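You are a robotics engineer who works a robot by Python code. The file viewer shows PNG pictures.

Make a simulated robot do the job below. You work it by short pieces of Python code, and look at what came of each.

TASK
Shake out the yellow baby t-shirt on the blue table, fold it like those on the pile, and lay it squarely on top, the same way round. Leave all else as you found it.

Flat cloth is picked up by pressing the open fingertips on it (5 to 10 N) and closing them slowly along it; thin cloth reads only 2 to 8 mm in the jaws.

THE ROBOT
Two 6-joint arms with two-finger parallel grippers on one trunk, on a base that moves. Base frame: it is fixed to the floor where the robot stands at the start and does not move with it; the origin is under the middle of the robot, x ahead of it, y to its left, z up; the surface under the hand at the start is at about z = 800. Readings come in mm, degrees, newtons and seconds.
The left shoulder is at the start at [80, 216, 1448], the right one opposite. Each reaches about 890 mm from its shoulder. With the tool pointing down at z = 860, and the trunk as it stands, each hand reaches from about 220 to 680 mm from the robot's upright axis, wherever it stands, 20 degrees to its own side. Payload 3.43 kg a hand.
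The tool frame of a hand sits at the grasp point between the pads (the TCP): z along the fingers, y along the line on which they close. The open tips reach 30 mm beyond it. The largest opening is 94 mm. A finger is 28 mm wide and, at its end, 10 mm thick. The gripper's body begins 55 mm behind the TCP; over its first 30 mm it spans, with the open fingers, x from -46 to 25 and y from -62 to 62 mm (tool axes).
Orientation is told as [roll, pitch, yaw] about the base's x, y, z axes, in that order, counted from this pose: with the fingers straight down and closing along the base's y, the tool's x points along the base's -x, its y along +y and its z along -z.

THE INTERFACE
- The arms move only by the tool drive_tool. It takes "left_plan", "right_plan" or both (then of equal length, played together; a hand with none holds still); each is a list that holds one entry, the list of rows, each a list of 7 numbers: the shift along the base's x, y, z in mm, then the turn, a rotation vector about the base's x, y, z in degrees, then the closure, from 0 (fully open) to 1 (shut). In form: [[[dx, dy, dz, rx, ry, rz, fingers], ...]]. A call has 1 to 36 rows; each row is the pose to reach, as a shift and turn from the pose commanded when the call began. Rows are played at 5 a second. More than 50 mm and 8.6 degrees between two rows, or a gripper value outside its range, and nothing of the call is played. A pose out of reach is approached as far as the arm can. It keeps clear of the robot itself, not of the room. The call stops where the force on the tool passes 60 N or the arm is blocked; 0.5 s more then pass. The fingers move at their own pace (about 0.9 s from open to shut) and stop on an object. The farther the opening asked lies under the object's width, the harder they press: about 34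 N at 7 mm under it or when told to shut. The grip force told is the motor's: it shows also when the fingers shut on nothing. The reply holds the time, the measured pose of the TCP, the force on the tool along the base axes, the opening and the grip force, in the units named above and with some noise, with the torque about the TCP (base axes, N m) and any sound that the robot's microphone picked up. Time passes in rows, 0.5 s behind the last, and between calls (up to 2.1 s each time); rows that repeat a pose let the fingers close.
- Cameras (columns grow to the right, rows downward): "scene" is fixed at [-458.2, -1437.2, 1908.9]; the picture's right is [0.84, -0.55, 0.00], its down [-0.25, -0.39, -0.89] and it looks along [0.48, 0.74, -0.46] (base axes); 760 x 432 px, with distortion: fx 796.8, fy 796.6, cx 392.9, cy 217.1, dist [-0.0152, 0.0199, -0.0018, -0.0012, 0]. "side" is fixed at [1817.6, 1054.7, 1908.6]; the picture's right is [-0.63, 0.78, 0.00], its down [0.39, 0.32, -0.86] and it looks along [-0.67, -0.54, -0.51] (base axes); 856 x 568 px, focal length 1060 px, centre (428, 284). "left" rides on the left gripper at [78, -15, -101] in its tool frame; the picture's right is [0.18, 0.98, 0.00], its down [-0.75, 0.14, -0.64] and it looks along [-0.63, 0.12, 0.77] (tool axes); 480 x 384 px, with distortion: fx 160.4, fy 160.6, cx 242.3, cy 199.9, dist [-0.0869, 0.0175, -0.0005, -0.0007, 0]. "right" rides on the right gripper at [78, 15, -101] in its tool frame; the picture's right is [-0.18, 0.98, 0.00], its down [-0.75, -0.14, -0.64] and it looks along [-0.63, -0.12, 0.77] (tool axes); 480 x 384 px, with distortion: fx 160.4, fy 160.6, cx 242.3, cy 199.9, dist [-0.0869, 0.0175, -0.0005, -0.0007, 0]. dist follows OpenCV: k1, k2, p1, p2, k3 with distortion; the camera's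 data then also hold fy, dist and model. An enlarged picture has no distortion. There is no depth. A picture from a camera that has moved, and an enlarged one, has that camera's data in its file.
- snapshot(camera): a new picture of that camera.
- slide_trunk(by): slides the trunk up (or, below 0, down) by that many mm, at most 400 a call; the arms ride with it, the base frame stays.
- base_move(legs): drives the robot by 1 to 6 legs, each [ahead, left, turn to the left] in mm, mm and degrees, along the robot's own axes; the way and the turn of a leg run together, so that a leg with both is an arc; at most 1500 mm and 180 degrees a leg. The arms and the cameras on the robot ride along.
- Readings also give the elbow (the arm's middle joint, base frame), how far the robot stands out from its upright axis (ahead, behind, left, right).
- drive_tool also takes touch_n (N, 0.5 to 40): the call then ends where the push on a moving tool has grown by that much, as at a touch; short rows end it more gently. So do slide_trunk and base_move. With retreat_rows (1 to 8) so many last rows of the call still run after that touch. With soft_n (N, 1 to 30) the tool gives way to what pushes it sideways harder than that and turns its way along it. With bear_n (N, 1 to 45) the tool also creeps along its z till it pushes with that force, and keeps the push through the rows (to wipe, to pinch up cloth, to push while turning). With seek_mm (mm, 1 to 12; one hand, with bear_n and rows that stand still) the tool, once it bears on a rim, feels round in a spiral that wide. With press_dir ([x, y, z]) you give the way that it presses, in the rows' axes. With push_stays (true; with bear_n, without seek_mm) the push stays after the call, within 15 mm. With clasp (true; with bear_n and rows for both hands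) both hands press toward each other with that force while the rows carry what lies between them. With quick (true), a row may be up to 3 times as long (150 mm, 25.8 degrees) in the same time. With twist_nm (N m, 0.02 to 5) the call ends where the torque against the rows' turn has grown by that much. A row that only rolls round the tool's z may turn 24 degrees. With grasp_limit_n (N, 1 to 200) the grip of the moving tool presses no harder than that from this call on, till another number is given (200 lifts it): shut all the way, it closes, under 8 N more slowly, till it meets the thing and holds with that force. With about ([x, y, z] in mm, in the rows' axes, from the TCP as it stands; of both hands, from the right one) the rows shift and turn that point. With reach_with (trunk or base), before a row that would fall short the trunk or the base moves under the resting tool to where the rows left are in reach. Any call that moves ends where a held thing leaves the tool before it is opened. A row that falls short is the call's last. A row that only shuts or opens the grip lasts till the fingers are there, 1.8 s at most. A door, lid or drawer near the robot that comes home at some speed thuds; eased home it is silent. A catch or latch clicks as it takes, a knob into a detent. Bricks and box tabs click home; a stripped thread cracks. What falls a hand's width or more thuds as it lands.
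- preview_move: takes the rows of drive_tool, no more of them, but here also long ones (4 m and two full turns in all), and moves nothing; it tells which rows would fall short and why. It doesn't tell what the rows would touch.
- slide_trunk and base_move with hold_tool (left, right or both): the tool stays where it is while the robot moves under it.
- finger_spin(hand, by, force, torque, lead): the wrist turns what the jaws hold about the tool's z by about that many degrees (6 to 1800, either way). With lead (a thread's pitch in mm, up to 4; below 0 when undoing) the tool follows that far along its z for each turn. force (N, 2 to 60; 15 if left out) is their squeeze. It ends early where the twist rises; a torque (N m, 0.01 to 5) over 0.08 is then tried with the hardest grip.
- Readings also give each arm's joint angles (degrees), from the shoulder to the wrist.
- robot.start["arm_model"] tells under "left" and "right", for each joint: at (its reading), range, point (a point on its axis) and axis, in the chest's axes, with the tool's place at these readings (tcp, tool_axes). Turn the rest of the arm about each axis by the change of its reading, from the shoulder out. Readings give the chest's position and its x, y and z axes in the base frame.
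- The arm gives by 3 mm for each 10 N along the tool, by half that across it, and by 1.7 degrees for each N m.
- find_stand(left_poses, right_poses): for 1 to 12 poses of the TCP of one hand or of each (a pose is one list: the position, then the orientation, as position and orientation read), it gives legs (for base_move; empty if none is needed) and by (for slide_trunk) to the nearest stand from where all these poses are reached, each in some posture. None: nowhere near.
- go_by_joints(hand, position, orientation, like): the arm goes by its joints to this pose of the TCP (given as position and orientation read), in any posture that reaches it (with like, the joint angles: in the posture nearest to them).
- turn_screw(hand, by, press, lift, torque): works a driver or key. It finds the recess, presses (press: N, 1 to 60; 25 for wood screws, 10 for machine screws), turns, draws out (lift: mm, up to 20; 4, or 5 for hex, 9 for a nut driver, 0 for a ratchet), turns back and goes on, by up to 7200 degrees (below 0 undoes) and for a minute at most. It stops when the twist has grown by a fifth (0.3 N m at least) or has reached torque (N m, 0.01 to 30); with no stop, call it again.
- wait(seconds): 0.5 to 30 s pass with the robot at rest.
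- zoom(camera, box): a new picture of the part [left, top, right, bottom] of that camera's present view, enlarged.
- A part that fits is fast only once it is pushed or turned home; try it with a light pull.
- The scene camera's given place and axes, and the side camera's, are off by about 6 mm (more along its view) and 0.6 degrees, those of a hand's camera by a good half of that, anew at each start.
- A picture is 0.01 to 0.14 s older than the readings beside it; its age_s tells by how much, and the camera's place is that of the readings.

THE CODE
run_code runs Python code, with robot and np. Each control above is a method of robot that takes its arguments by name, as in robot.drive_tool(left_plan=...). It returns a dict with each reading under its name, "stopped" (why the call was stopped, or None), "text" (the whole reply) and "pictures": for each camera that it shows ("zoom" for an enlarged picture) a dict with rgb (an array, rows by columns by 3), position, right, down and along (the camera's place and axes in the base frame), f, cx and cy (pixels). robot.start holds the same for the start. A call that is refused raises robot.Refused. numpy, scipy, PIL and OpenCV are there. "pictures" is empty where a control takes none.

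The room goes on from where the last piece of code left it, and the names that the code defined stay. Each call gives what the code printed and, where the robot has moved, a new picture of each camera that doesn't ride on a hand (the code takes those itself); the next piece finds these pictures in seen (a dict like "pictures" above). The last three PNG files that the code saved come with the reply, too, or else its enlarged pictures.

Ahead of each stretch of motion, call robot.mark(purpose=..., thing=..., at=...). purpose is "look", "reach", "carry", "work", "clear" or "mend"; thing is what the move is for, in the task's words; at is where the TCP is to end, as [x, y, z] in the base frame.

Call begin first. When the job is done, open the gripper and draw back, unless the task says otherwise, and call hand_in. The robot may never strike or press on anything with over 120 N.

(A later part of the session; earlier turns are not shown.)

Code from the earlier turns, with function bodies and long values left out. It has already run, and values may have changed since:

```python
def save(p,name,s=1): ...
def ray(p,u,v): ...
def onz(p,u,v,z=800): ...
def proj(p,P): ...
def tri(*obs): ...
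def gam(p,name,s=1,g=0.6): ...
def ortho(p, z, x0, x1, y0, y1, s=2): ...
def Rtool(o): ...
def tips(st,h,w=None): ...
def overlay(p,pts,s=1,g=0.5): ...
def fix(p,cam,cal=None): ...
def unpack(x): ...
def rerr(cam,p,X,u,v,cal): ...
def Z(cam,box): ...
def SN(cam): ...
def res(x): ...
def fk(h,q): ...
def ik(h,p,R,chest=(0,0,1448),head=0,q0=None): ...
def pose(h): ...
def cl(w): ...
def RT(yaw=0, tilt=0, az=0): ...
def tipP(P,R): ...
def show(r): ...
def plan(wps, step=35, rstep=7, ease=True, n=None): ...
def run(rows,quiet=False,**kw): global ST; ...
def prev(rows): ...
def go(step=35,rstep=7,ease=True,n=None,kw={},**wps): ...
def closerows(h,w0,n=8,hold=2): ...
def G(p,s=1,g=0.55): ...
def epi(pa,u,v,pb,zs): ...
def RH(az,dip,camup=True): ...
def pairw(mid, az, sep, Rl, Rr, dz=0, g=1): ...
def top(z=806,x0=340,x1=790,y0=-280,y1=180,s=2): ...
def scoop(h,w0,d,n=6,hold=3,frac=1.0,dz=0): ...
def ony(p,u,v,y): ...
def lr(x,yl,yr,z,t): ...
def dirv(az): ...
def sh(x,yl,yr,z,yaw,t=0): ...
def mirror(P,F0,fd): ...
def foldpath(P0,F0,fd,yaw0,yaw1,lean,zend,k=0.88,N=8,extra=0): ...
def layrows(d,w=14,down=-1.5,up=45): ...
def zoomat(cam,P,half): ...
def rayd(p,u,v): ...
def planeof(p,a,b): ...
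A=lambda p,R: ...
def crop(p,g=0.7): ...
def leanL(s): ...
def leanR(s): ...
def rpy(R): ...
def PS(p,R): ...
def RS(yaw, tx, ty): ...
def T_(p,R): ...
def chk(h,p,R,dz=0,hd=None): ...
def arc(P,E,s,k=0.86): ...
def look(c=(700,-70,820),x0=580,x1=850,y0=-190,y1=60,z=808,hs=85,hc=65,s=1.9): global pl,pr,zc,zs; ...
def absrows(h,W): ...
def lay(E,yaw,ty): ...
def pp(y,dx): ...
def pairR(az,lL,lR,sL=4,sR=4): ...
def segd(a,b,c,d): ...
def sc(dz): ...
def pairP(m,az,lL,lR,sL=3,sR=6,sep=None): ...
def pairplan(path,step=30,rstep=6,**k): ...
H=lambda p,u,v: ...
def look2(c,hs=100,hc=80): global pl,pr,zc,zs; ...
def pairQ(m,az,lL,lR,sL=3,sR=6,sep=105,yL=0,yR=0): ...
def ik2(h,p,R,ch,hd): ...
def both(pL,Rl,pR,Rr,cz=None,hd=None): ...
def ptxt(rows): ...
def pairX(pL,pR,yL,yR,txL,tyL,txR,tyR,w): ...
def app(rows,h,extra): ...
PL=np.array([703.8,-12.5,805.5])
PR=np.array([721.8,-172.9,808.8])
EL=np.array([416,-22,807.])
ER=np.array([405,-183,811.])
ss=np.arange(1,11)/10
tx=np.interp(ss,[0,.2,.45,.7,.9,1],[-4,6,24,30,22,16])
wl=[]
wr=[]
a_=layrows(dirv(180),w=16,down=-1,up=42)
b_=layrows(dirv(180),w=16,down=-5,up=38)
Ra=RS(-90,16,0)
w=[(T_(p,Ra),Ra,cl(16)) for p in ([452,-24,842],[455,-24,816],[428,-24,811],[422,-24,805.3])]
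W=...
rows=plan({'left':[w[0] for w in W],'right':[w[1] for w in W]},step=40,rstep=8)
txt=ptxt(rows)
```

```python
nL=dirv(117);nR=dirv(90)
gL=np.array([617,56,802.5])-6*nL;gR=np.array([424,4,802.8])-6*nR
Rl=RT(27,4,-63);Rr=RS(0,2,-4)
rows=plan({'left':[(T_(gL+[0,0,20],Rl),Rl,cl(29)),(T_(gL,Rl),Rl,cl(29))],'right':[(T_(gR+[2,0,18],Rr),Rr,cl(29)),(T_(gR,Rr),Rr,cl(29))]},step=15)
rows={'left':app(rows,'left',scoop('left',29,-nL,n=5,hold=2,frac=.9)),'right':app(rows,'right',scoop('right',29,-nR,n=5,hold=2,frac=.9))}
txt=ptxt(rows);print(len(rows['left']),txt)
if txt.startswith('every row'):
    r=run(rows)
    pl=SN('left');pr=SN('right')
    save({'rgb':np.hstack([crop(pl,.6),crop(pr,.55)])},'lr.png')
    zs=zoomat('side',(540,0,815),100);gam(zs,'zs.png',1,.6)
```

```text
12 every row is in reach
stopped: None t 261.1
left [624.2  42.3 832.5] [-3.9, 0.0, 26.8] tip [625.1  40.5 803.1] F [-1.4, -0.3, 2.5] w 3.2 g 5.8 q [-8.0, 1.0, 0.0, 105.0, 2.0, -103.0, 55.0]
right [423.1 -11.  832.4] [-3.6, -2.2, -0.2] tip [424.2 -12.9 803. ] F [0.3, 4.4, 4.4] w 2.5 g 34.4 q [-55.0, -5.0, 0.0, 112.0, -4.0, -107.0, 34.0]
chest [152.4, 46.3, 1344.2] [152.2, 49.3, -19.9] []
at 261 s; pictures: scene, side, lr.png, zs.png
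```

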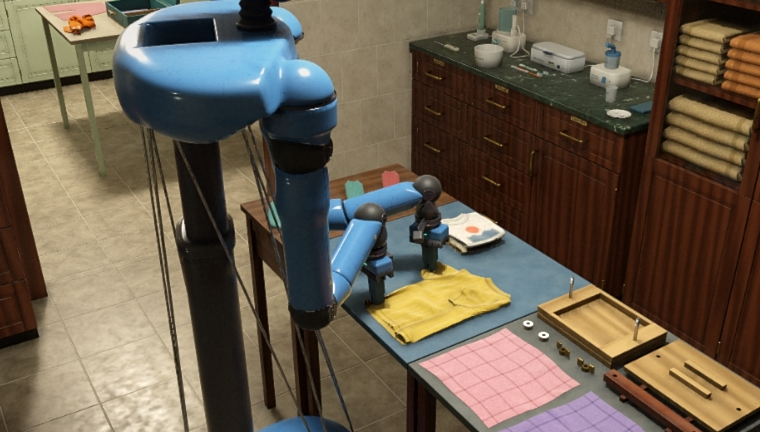

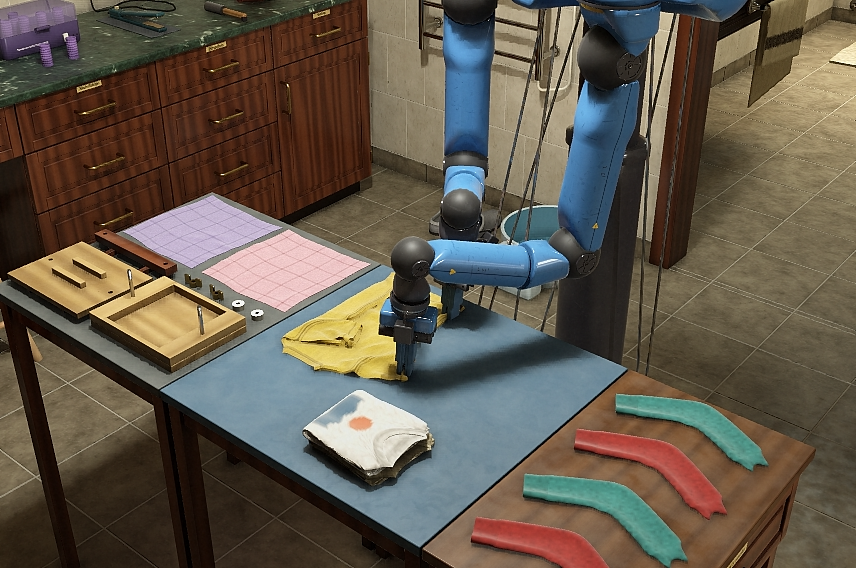

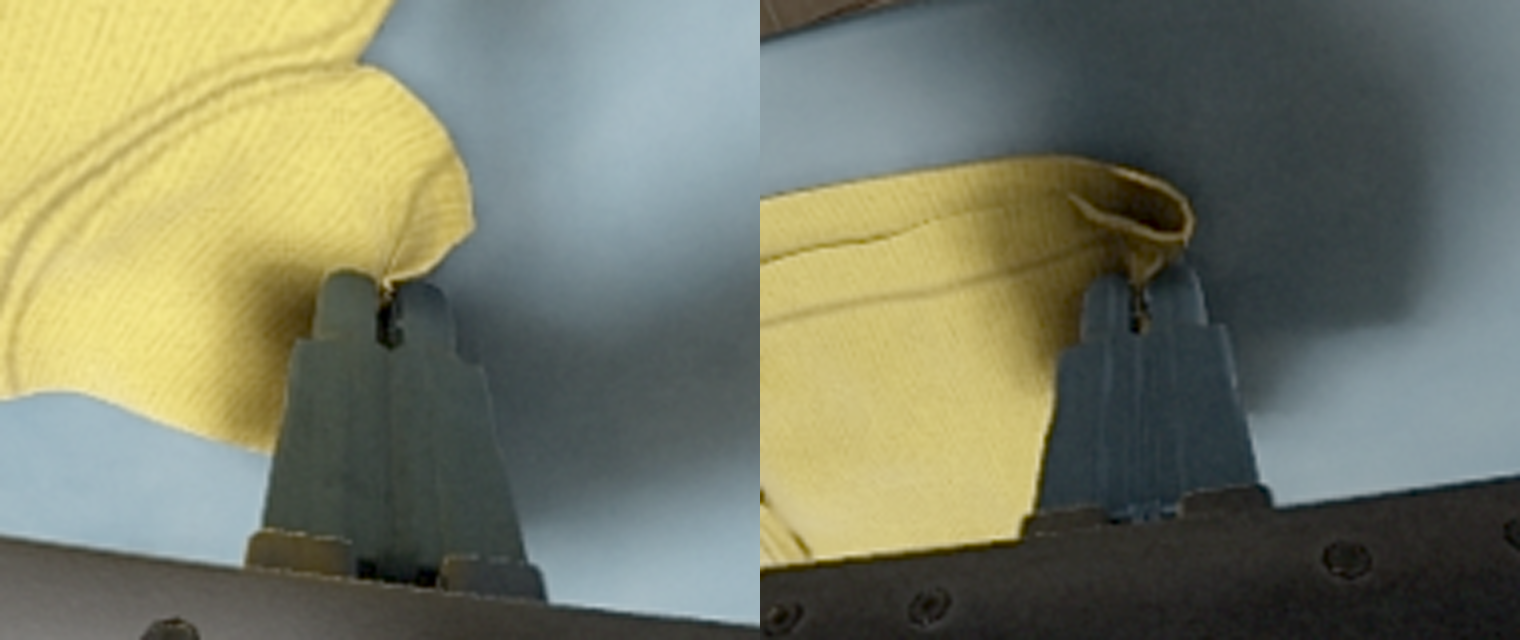

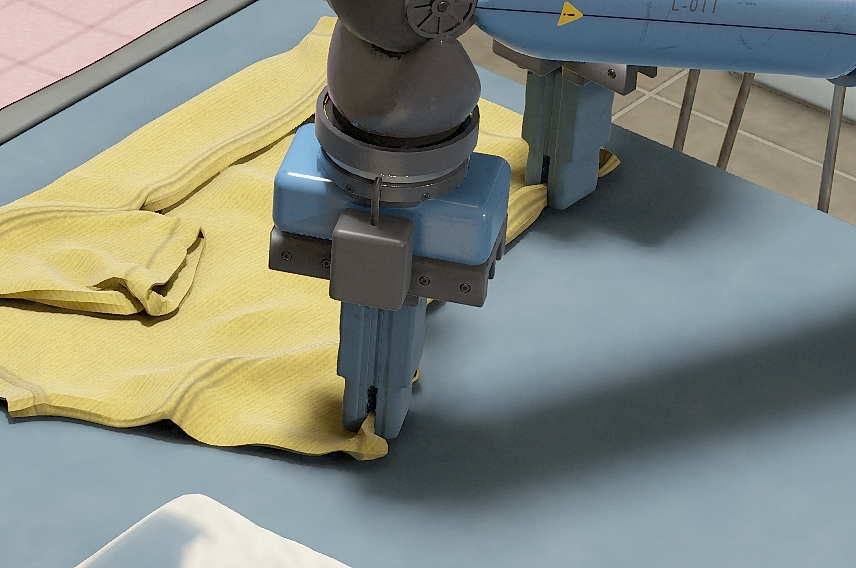

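```python
PL=np.array([625.1,40.5,803.1]);PR=np.array([424.2,-12.9,803.])
EL=np.array([618,-153,818.]);ER=np.array([424,-100,810.5])
ss=np.arange(1,9)/8;wl=[];wr=[]
for s in ss:
    I=lambda a:np.interp(s,[0,.25,.5,.75,1],a)
    Rl=RS(27-57*s,I([2,8,10,7,4]),I([-4,-6,-5,2,9]));Rr=RS(0,I([2,6,7,5,2]),I([-4,-1,4,9,13]))
    wl.append((T_(arc(PL,EL,s,.9),Rl),Rl,1));wr.append((T_(arc(PR,ER,s,.88),Rr),Rr,1))
rows=plan({'left':wl,'right':wr},step=24,rstep=6)
txt=ptxt(rows);print(len(rows['left']),txt)
if txt.startswith('every row'):
    robot.mark(purpose='work',thing='yellow baby t-shirt: fold the left side over the back again',at=wl[-1][0].round().tolist())
    r=run(rows)
    look((560,-120,815),370,750,-240,0,808,115,85,1.8)
```

```text
14 every row is in reach
stopped: None t 264.4
left [ 616.1 -157.6  846.5] [9.8, 1.1, -29.6] tip [ 618.1 -153.   817.4] F [-0.7, -0.8, 1.1] w 3.2 g 5.5 q [-34.0, 26.0, 0.0, 74.0, -9.0, -104.0, 22.0]
right [ 423.  -107.   839.2] [12.7, -2.1, -0.1] tip [ 424.1 -100.5  810.4] F [-0.5, 1.1, 3.5] w 2.5 g 34.1 q [-27.0, -14.0, 0.0, 121.0, 13.0, -103.0, 10.0]
chest [152.6, 46.2, 1344.2] [152.2, 49.3, -19.9] []
at 264 s; pictures: scene, side, lr.png, z.png, o.png
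```

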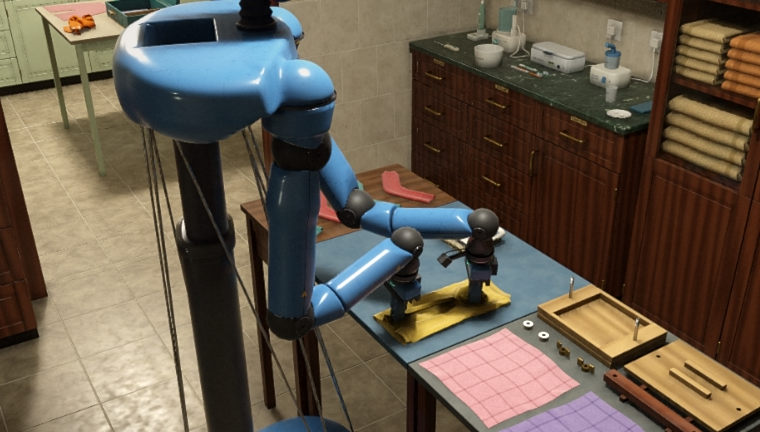

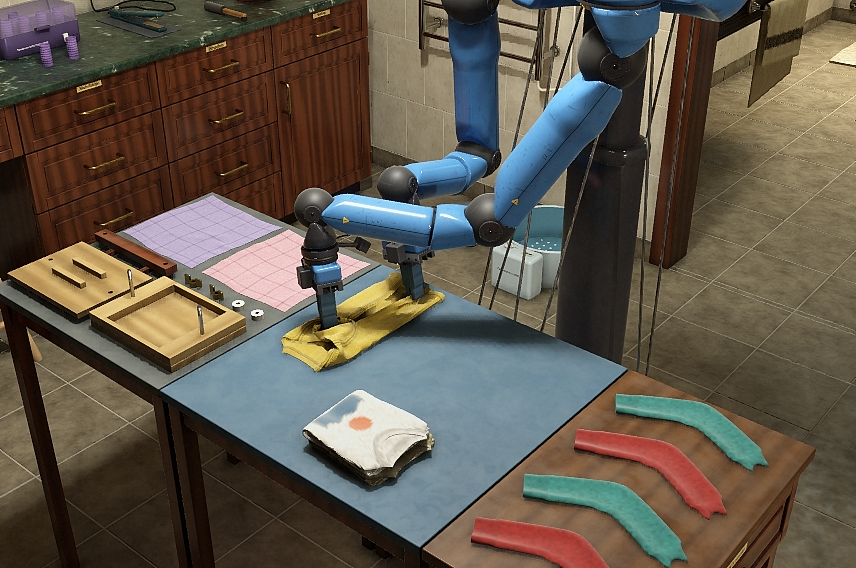

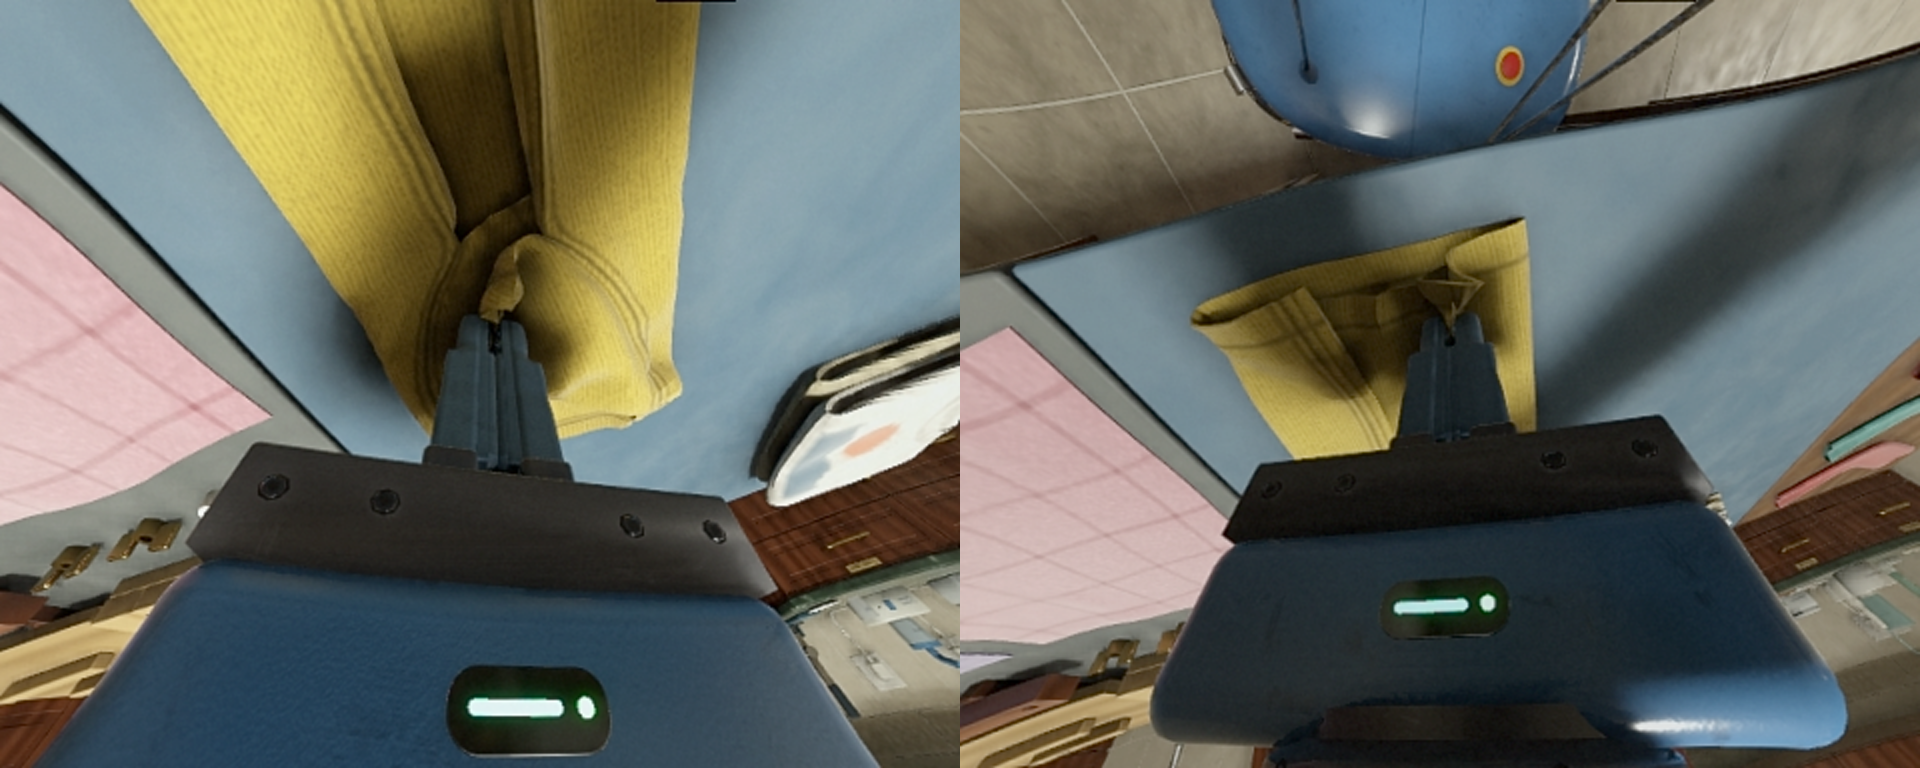

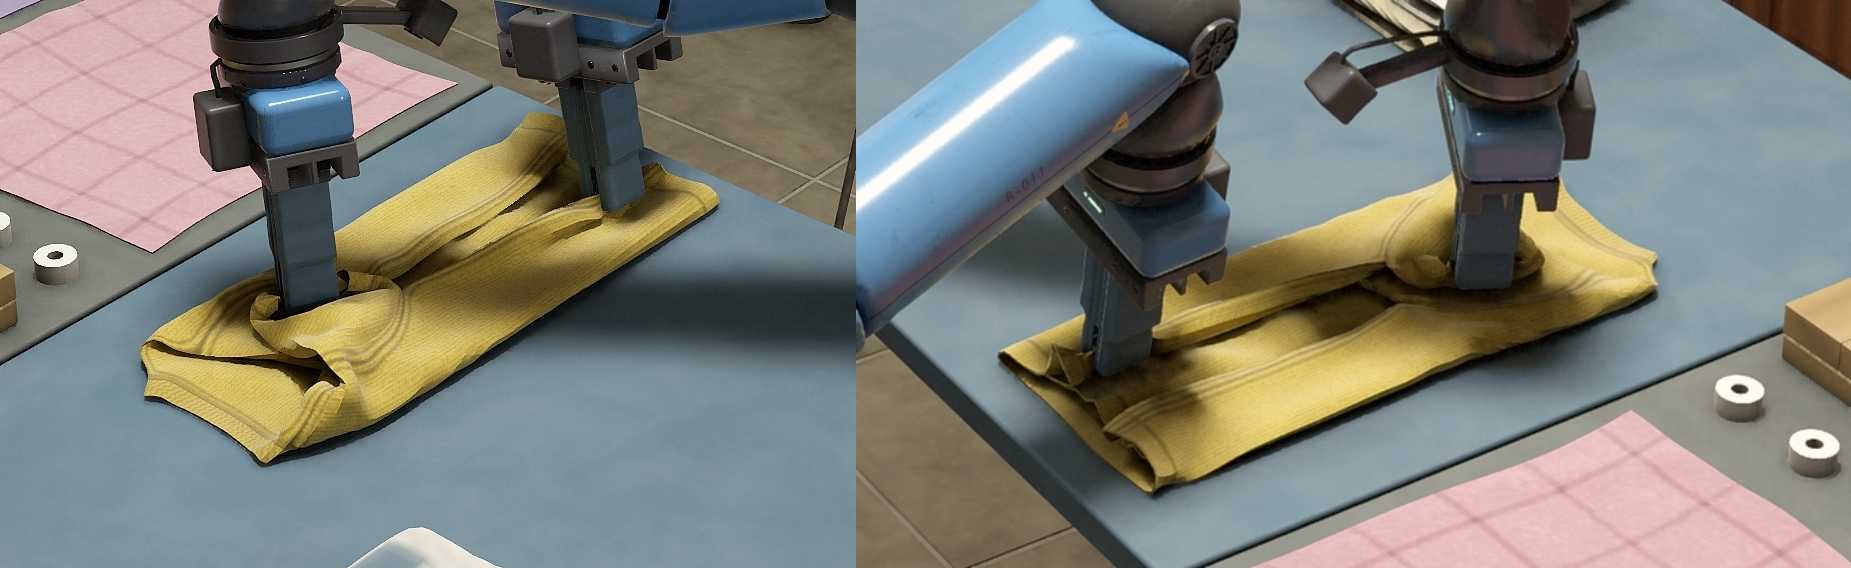

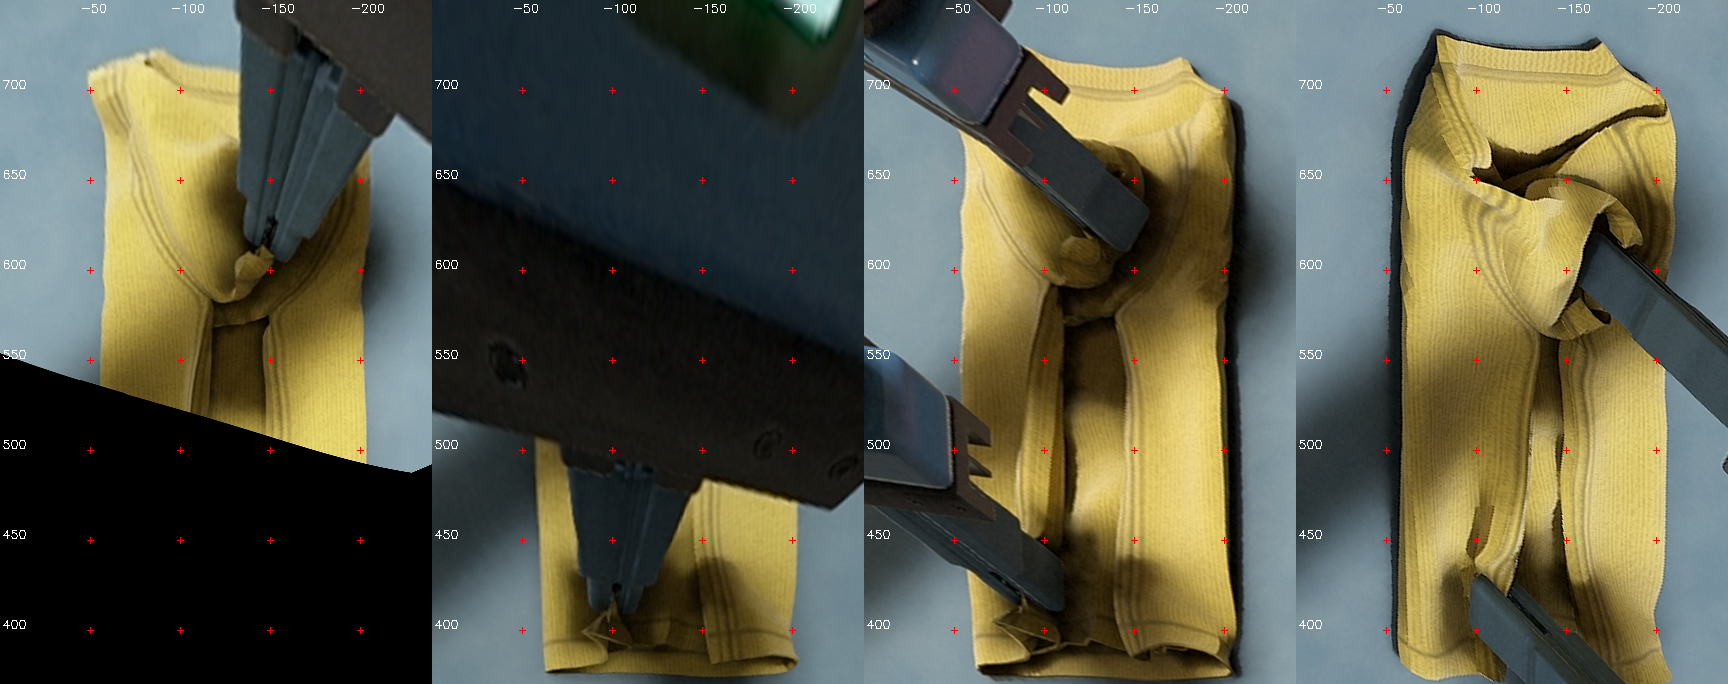

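```python
a_=layrows(dirv(-118),w=16,down=-6,up=34);b_=layrows(dirv(-90),w=16,down=-3,up=36)
b_[-1,4]=-5;b_[-2,4]=-2
rows={'left':a_,'right':b_}
txt=ptxt(rows);print(txt)
if txt.startswith('every row'):
    robot.mark(purpose='work',thing='yellow baby t-shirt: let go of the left flap and stroke it flat',at=[608,-173,880])
    r=run(rows)
    look((560,-120,815),370,750,-240,0,808,115,85,1.8)
```

```text
every row is in reach
stopped: None t 266.8
left [ 607.6 -173.6  881. ] [9.7, 1.0, -29.6] tip [ 609.6 -169.   851.9] F [-0.7, 0.4, -0.5] w 16.4 g 0.1 q [-36.0, 28.0, 0.0, 77.0, -9.0, -109.0, 23.0]
right [ 422.9 -125.1  874.4] [12.8, -6.8, -0.1] tip [ 426.3 -118.6  845.8] F [0.4, 1.0, 0.0] w 16.6 g 0.0 q [-23.0, -16.0, 0.0, 128.0, 13.0, -105.0, 7.0]
chest [152.5, 46.1, 1344.1] [152.1, 49.3, -19.9] []
at 267 s; pictures: scene, side, lr.png, z.png, o.png
```

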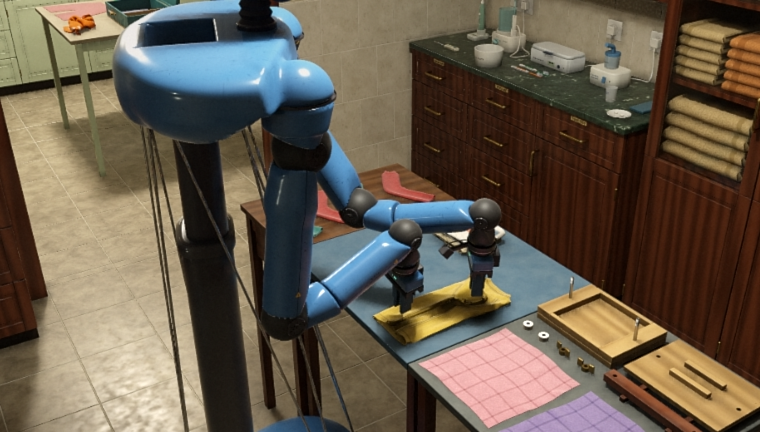

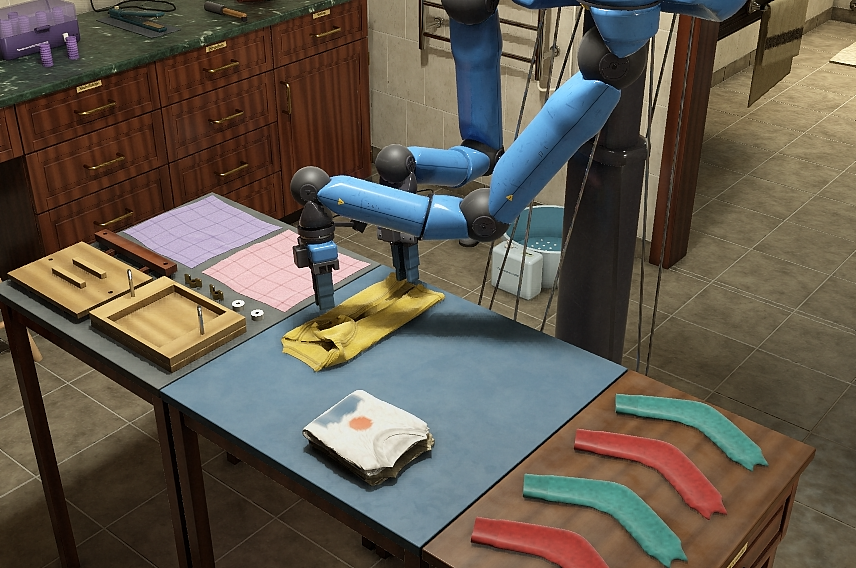

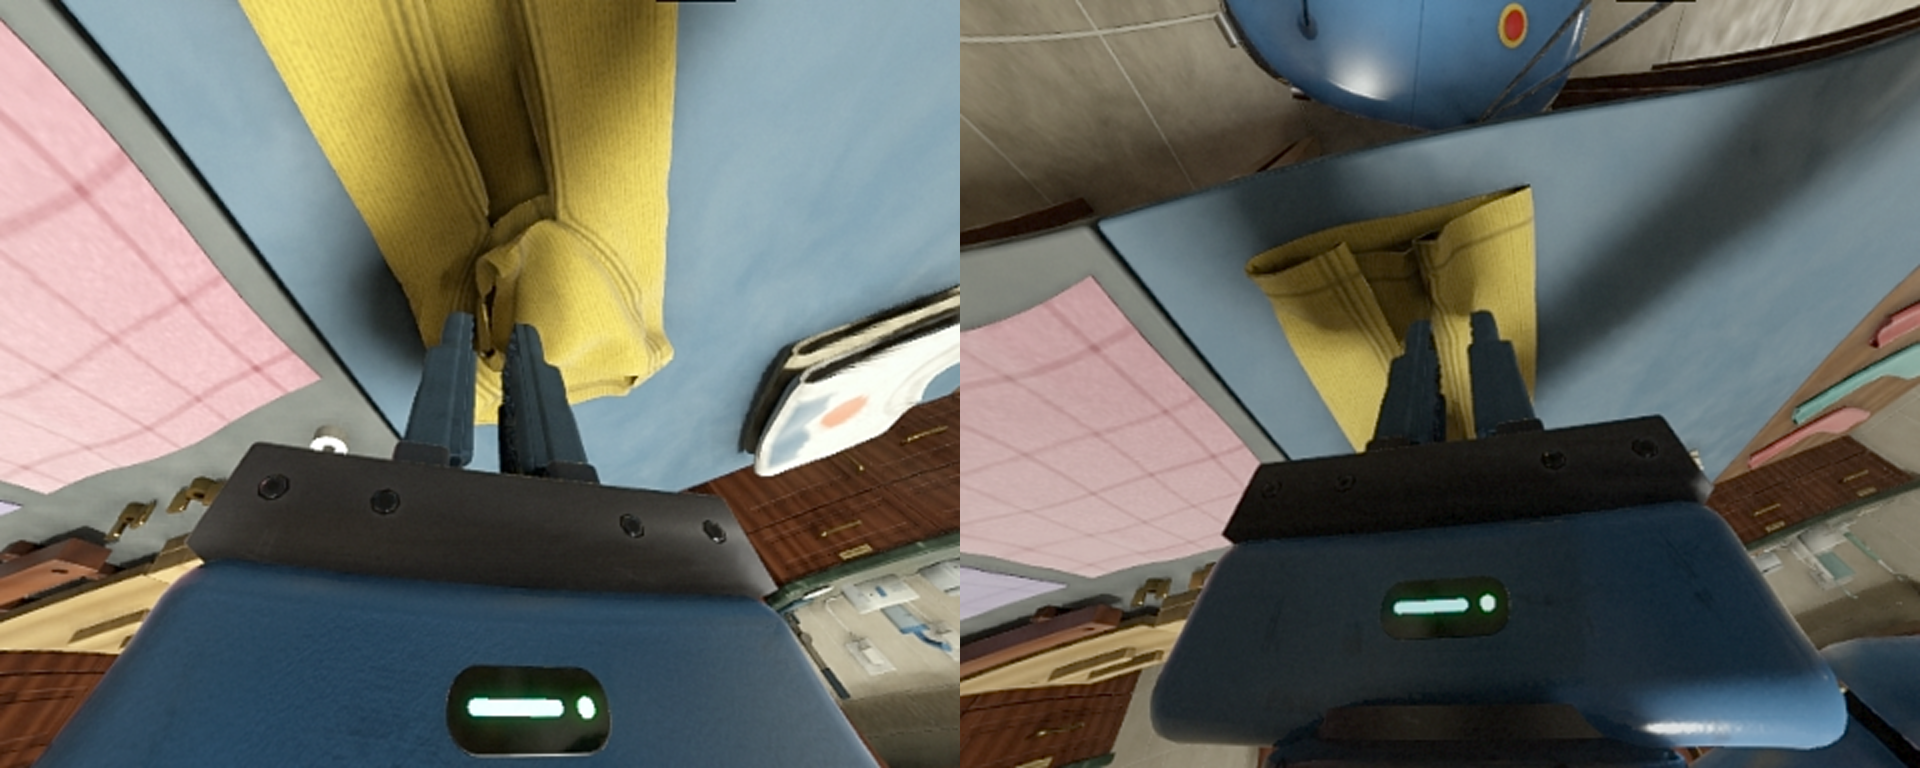

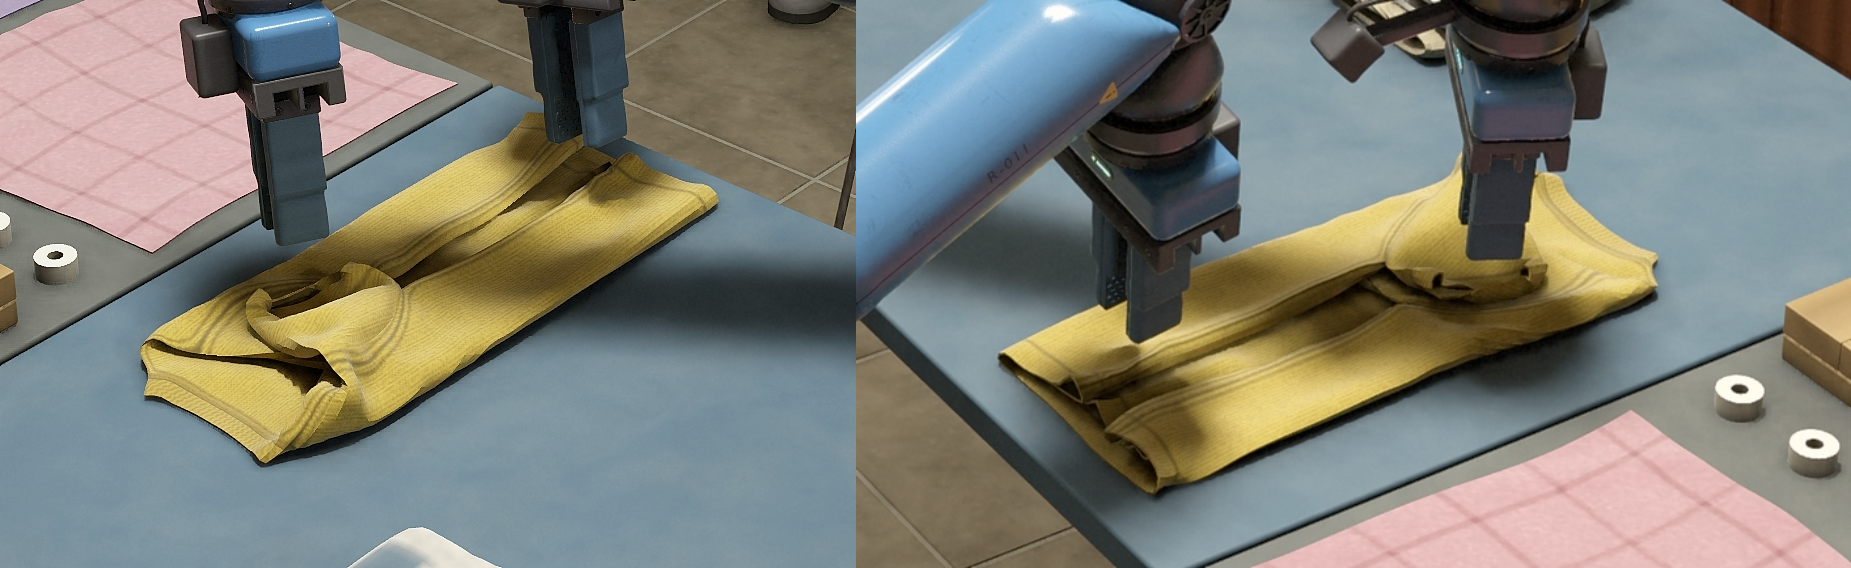

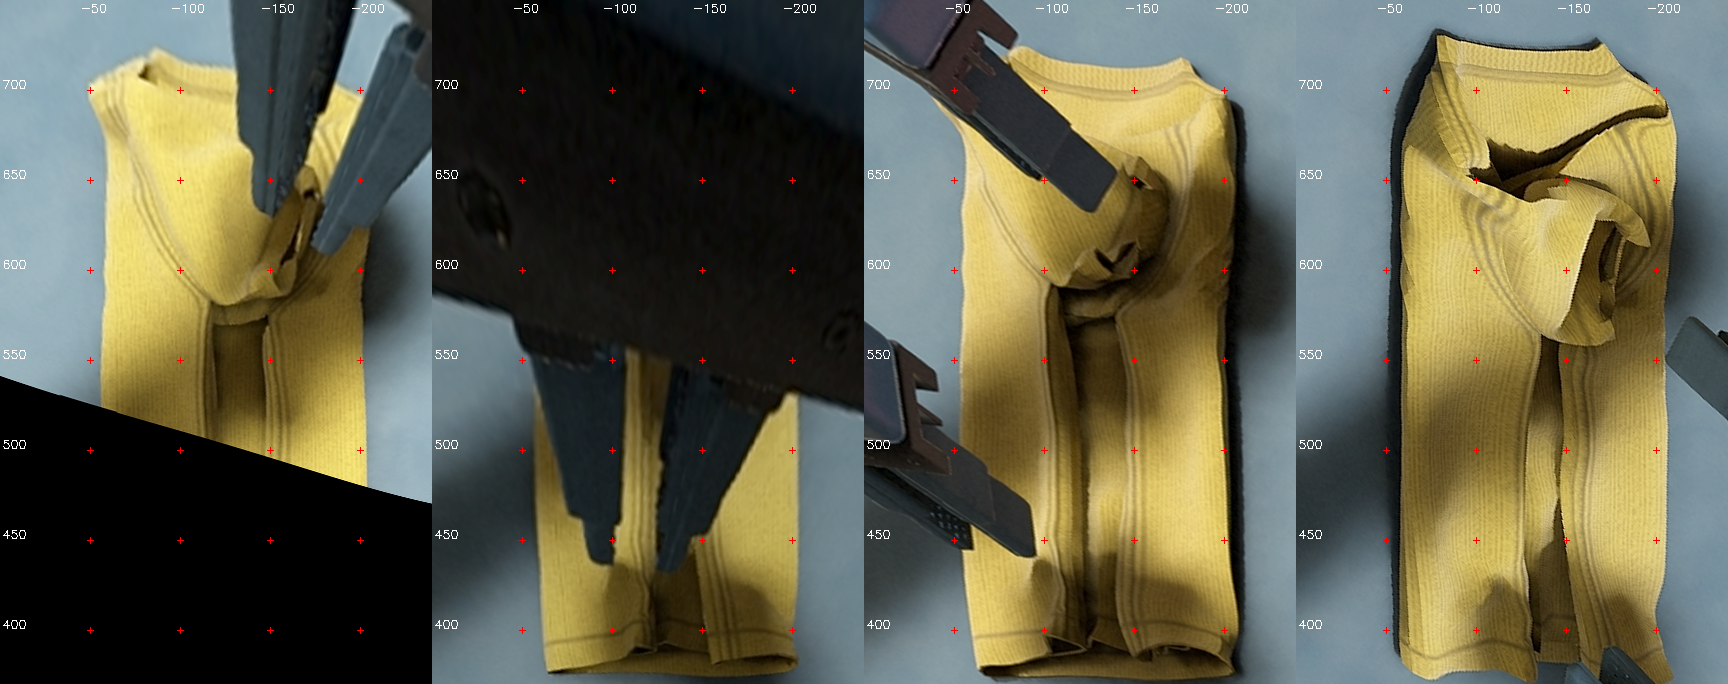

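```python
zs=zoomat('side',[640,-125,820],70); zc=zoomat('scene',[640,-125,820],52)
gam(zs,'zs.png',1,0.7); gam(zc,'zc.png',1,0.6)
zl=Z('left',[200,90,350,210]);gam(zl,'zl.png',2,1.0)
```

```text
at 267 s; pictures: zs.png, zc.png, zl.png
```

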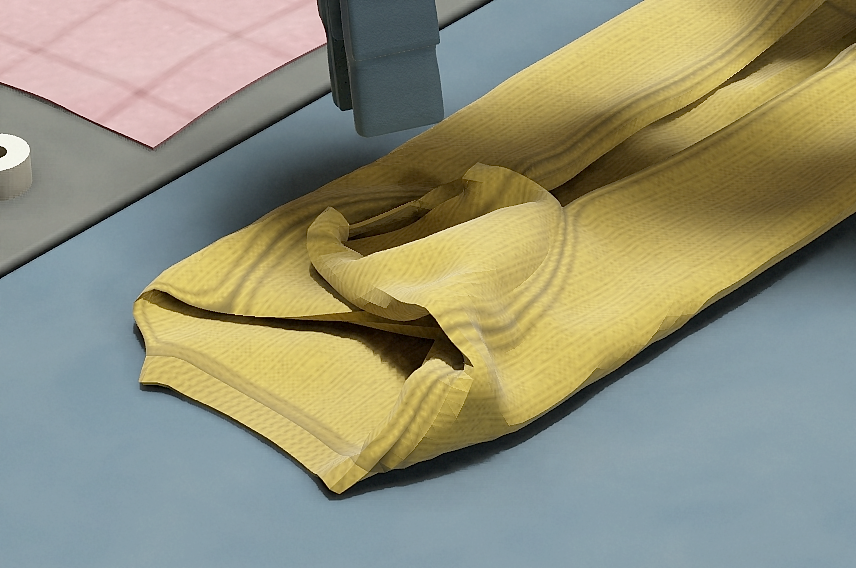

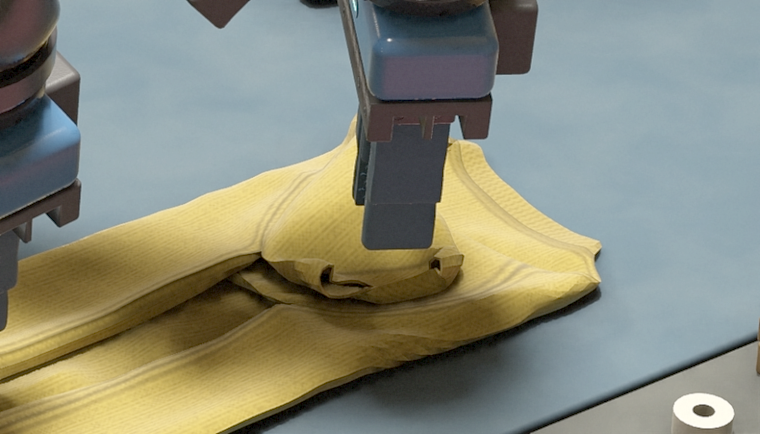

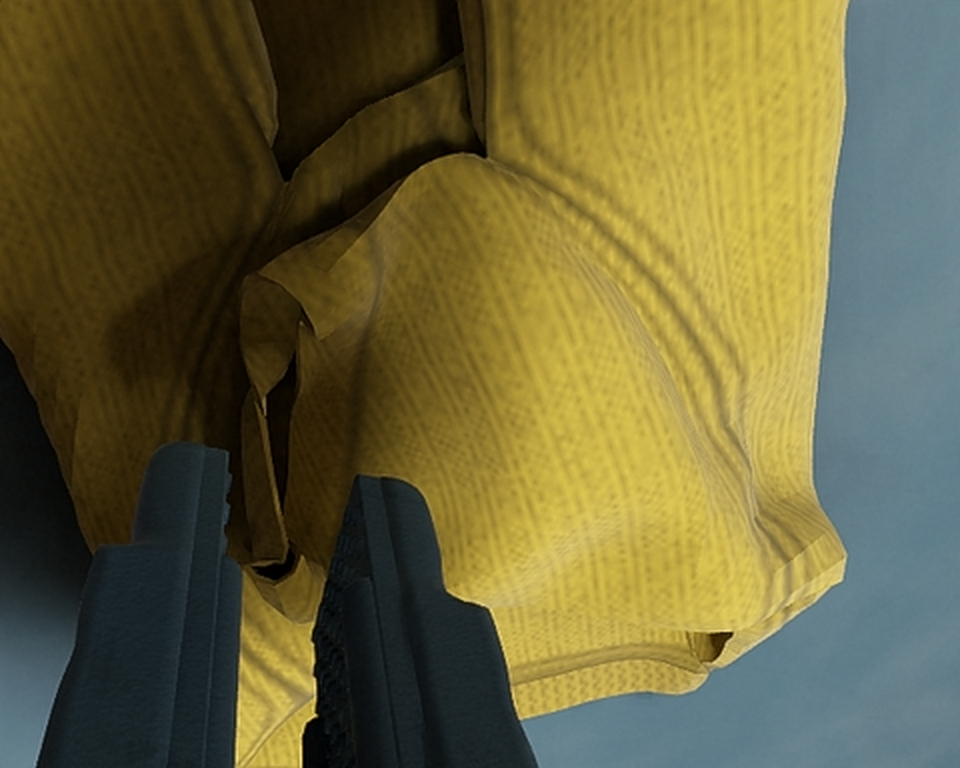

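```python
print(tri((zs,470,372),H(zl,846,560)),tri((zs,330,208),(zc,450,255)),tri((zs,478,164),(zc,325,268)))
def WP(p,yaw,tx,ty,w):
    R=RS(yaw,tx,ty);return (T_(p,R),R,cl(w))
w=[WP([645,-125,858],-50,5,2,16),WP([682,-78,850],-72,3,-2,16),WP([680,-80,807],-75,2,-1,16)]
rows=plan({'left':w},step=28,rstep=8);rows['left']=np.vstack([rows['left'],rows['left'][-1:]])
robot.mark(purpose='work',thing='yellow baby t-shirt: press the folded left shoulder and sleeve flat',at=[620,-160,842])
txt=ptxt(rows);print(txt)
if txt.startswith('every row'):
    r=run(rows)
    w=[WP([678,-82,845],-77,3,-2,18),WP([635,-128,850],-100,3,-4,36),WP([624,-142,838],-104,2,-4,36),WP([620,-160,813],-104,1,-3,36)]
    rows=plan({'left':w},step=26,rstep=8);rows['left']=np.vstack([rows['left'],rows['left'][-1:]])
    txt=ptxt(rows);print(txt)
    if txt.startswith('every row'): r=run(rows)
wl=[WP([618,-158,850],-103,4,-4,36),WP([560,-105,858],-98,10,-6,36),WP([470,-72,852],-93,13,-7,35),WP([388,-78,846],-90,14,-6,34)]
wr=[WP([420,-140,848],14,9,10,18),WP([405,-178,848],45,12,6,24),WP([392,-186,846],72,13,5,30),WP([388,-186,846],90,13,5,34)]
rows=plan({'left':wl,'right':wr},step=38,rstep=8)
print(len(rows['left']),ptxt(rows))
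```

```text
(array([678. , -66.5, 830.5]), [2.8, 2.8]) (array([ 637.2, -173. ,  828.3]), [1.3, 1.3]) (array([ 587.4, -153.1,  828.9]), [1.0, 1.0])
every row is in reach
stopped: None t 268.8
left [679.1 -80.  836.8] [1.7, -1.4, -75.2] tip [680.1 -80.5 807.3] F [0.3, 0.9, 2.7] w 16.4 g 0.0 q [-19.0, 20.0, 0.0, 82.0, -1.0, -99.0, -36.0]
right [ 423.  -125.2  874.4] [12.9, -6.8, -0.1] tip [ 426.4 -118.6  845.8] F [0.3, 0.9, 0.5] w 16.6 g 0.2 q [-23.0, -16.0, 0.0, 128.0, 13.0, -105.0, 6.0]
chest [152.7, 46.0, 1344.2] [152.2, 49.3, -19.9] []
every row is in reach
stopped: None t 270.8
left [ 619.  -158.3  841.9] [1.8, -2.5, -104.2] tip [ 619.6 -159.8  812.4] F [-0.2, 0.4, 0.6] w 34.9 g 0.0 q [-30.0, 21.0, 0.0, 80.0, 1.0, -98.0, -54.0]
right [ 423.  -125.2  874.4] [12.9, -6.8, -0.1] tip [ 426.4 -118.6  845.8] F [0.2, 0.8, 0.9] w 16.6 g 0.1 q [-23.0, -16.0, 0.0, 128.0, 13.0, -105.0, 6.0]
chest [152.8, 45.9, 1344.2] [152.2, 49.3, -19.9] []
13 left hand would fall short: row 13 (row 13: the arm would meet the robot's body; short by 6.0 mm and 0.0 degrees; no clear posture reaches the last pose from here; it does with the base -71.0 mm ahead and -71.0 to the left; it does with the tool turned by [0.0, 15.0, -2.0] degrees about the base axes; with reach_with the robot looks for a place from which the rows are in reach)
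at 271 s; pictures: scene, side
```

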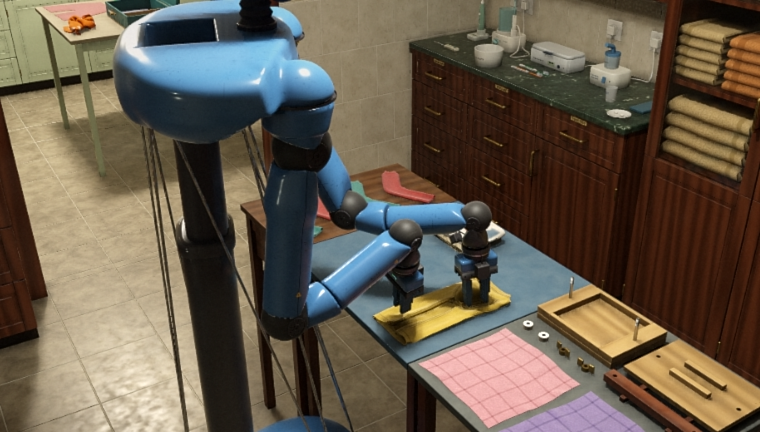

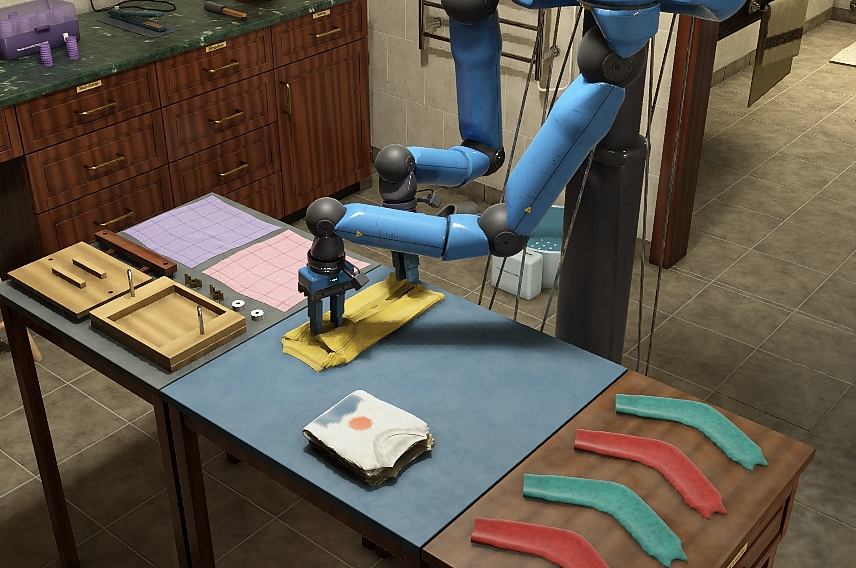

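```python
for tx,ty,zz,xx in ((8,-6,804.5,388),(8,-4,804.5,388),(9,-6,840,390),(6,-5,804.5,386)):
    wl=[WP([618,-158,850],-103,4,-4,36),WP([560,-105,858],-98,10,-6,36),WP([470,-72,852],-93,11,-7,35),WP([xx+2,-79,840],-90,tx+1,ty,34),WP([xx,-79,zz],-90,tx,ty,34)]
    wr=[WP([420,-140,848],14,9,10,18),WP([405,-178,848],45,11,6,24),WP([392,-186,846],72,11,5,30),WP([388,-186,840],90,9,4,34),WP([386,-186,zz],90,8,4,34)]
    rows=plan({'left':wl,'right':wr},step=38,rstep=8)
    print(tx,ty,zz,len(rows['left']),ptxt(rows)[:160])
```

```text
8 -6 804.5 14 every row is in reach
8 -4 804.5 14 every row is in reach
9 -6 840 13 every row is in reach
6 -5 804.5 14 every row is in reach
at 271 s; pictures: scene, side
```

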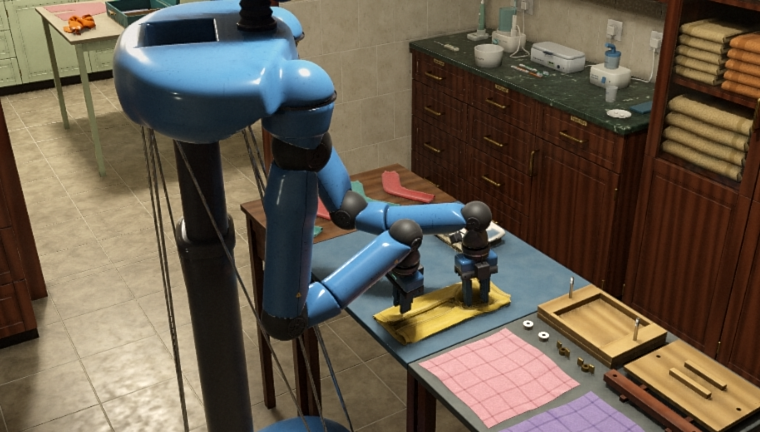

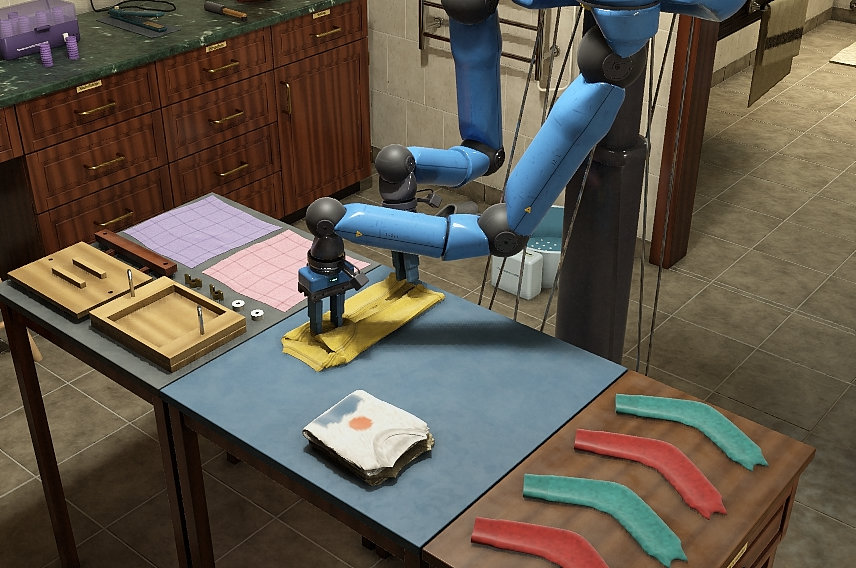

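```python
wl=[WP([618,-158,850],-103,4,-4,36),WP([560,-105,858],-98,10,-6,36),WP([470,-74,852],-93,11,-7,35),WP([390,-80,840],-90,9,-5,34)]
wr=[WP([420,-140,848],14,9,10,18),WP([405,-178,848],45,11,6,24),WP([392,-186,846],72,11,5,30),WP([389,-185,840],90,9,4,34)]
rows=plan({'left':wl,'right':wr},step=38,rstep=8)
txt=ptxt(rows);print(txt)
if txt.startswith('every row'):
    robot.mark(purpose='reach',thing='yellow baby t-shirt: the hem',at=[384,-78,834])
    r=run(rows)
    look((560,-120,815),360,750,-240,0,806,115,85,1.8)
```

```text
every row is in reach
stopped: None t 273.9
left [385.8 -77.2 869.4] [9.2, -4.9, -90.1] tip [390.5 -79.7 840.4] F [-0.3, 0.6, 1.1] w 34.9 g 0.1 q [-60.0, -9.0, 0.0, 122.0, -8.0, -106.0, -13.0]
right [ 384.5 -187.3  869.3] [-9.0, -3.8, 90.5] tip [ 389.1 -185.3  840.2] F [1.6, -0.5, 0.9] w 33.5 g 0.1 q [-15.0, -24.0, 0.0, 134.0, 5.0, -101.0, -94.0]
chest [152.7, 45.9, 1344.2] [152.2, 49.3, -19.9] []
at 274 s; pictures: scene, side, lr.png, z.png, o.png
```

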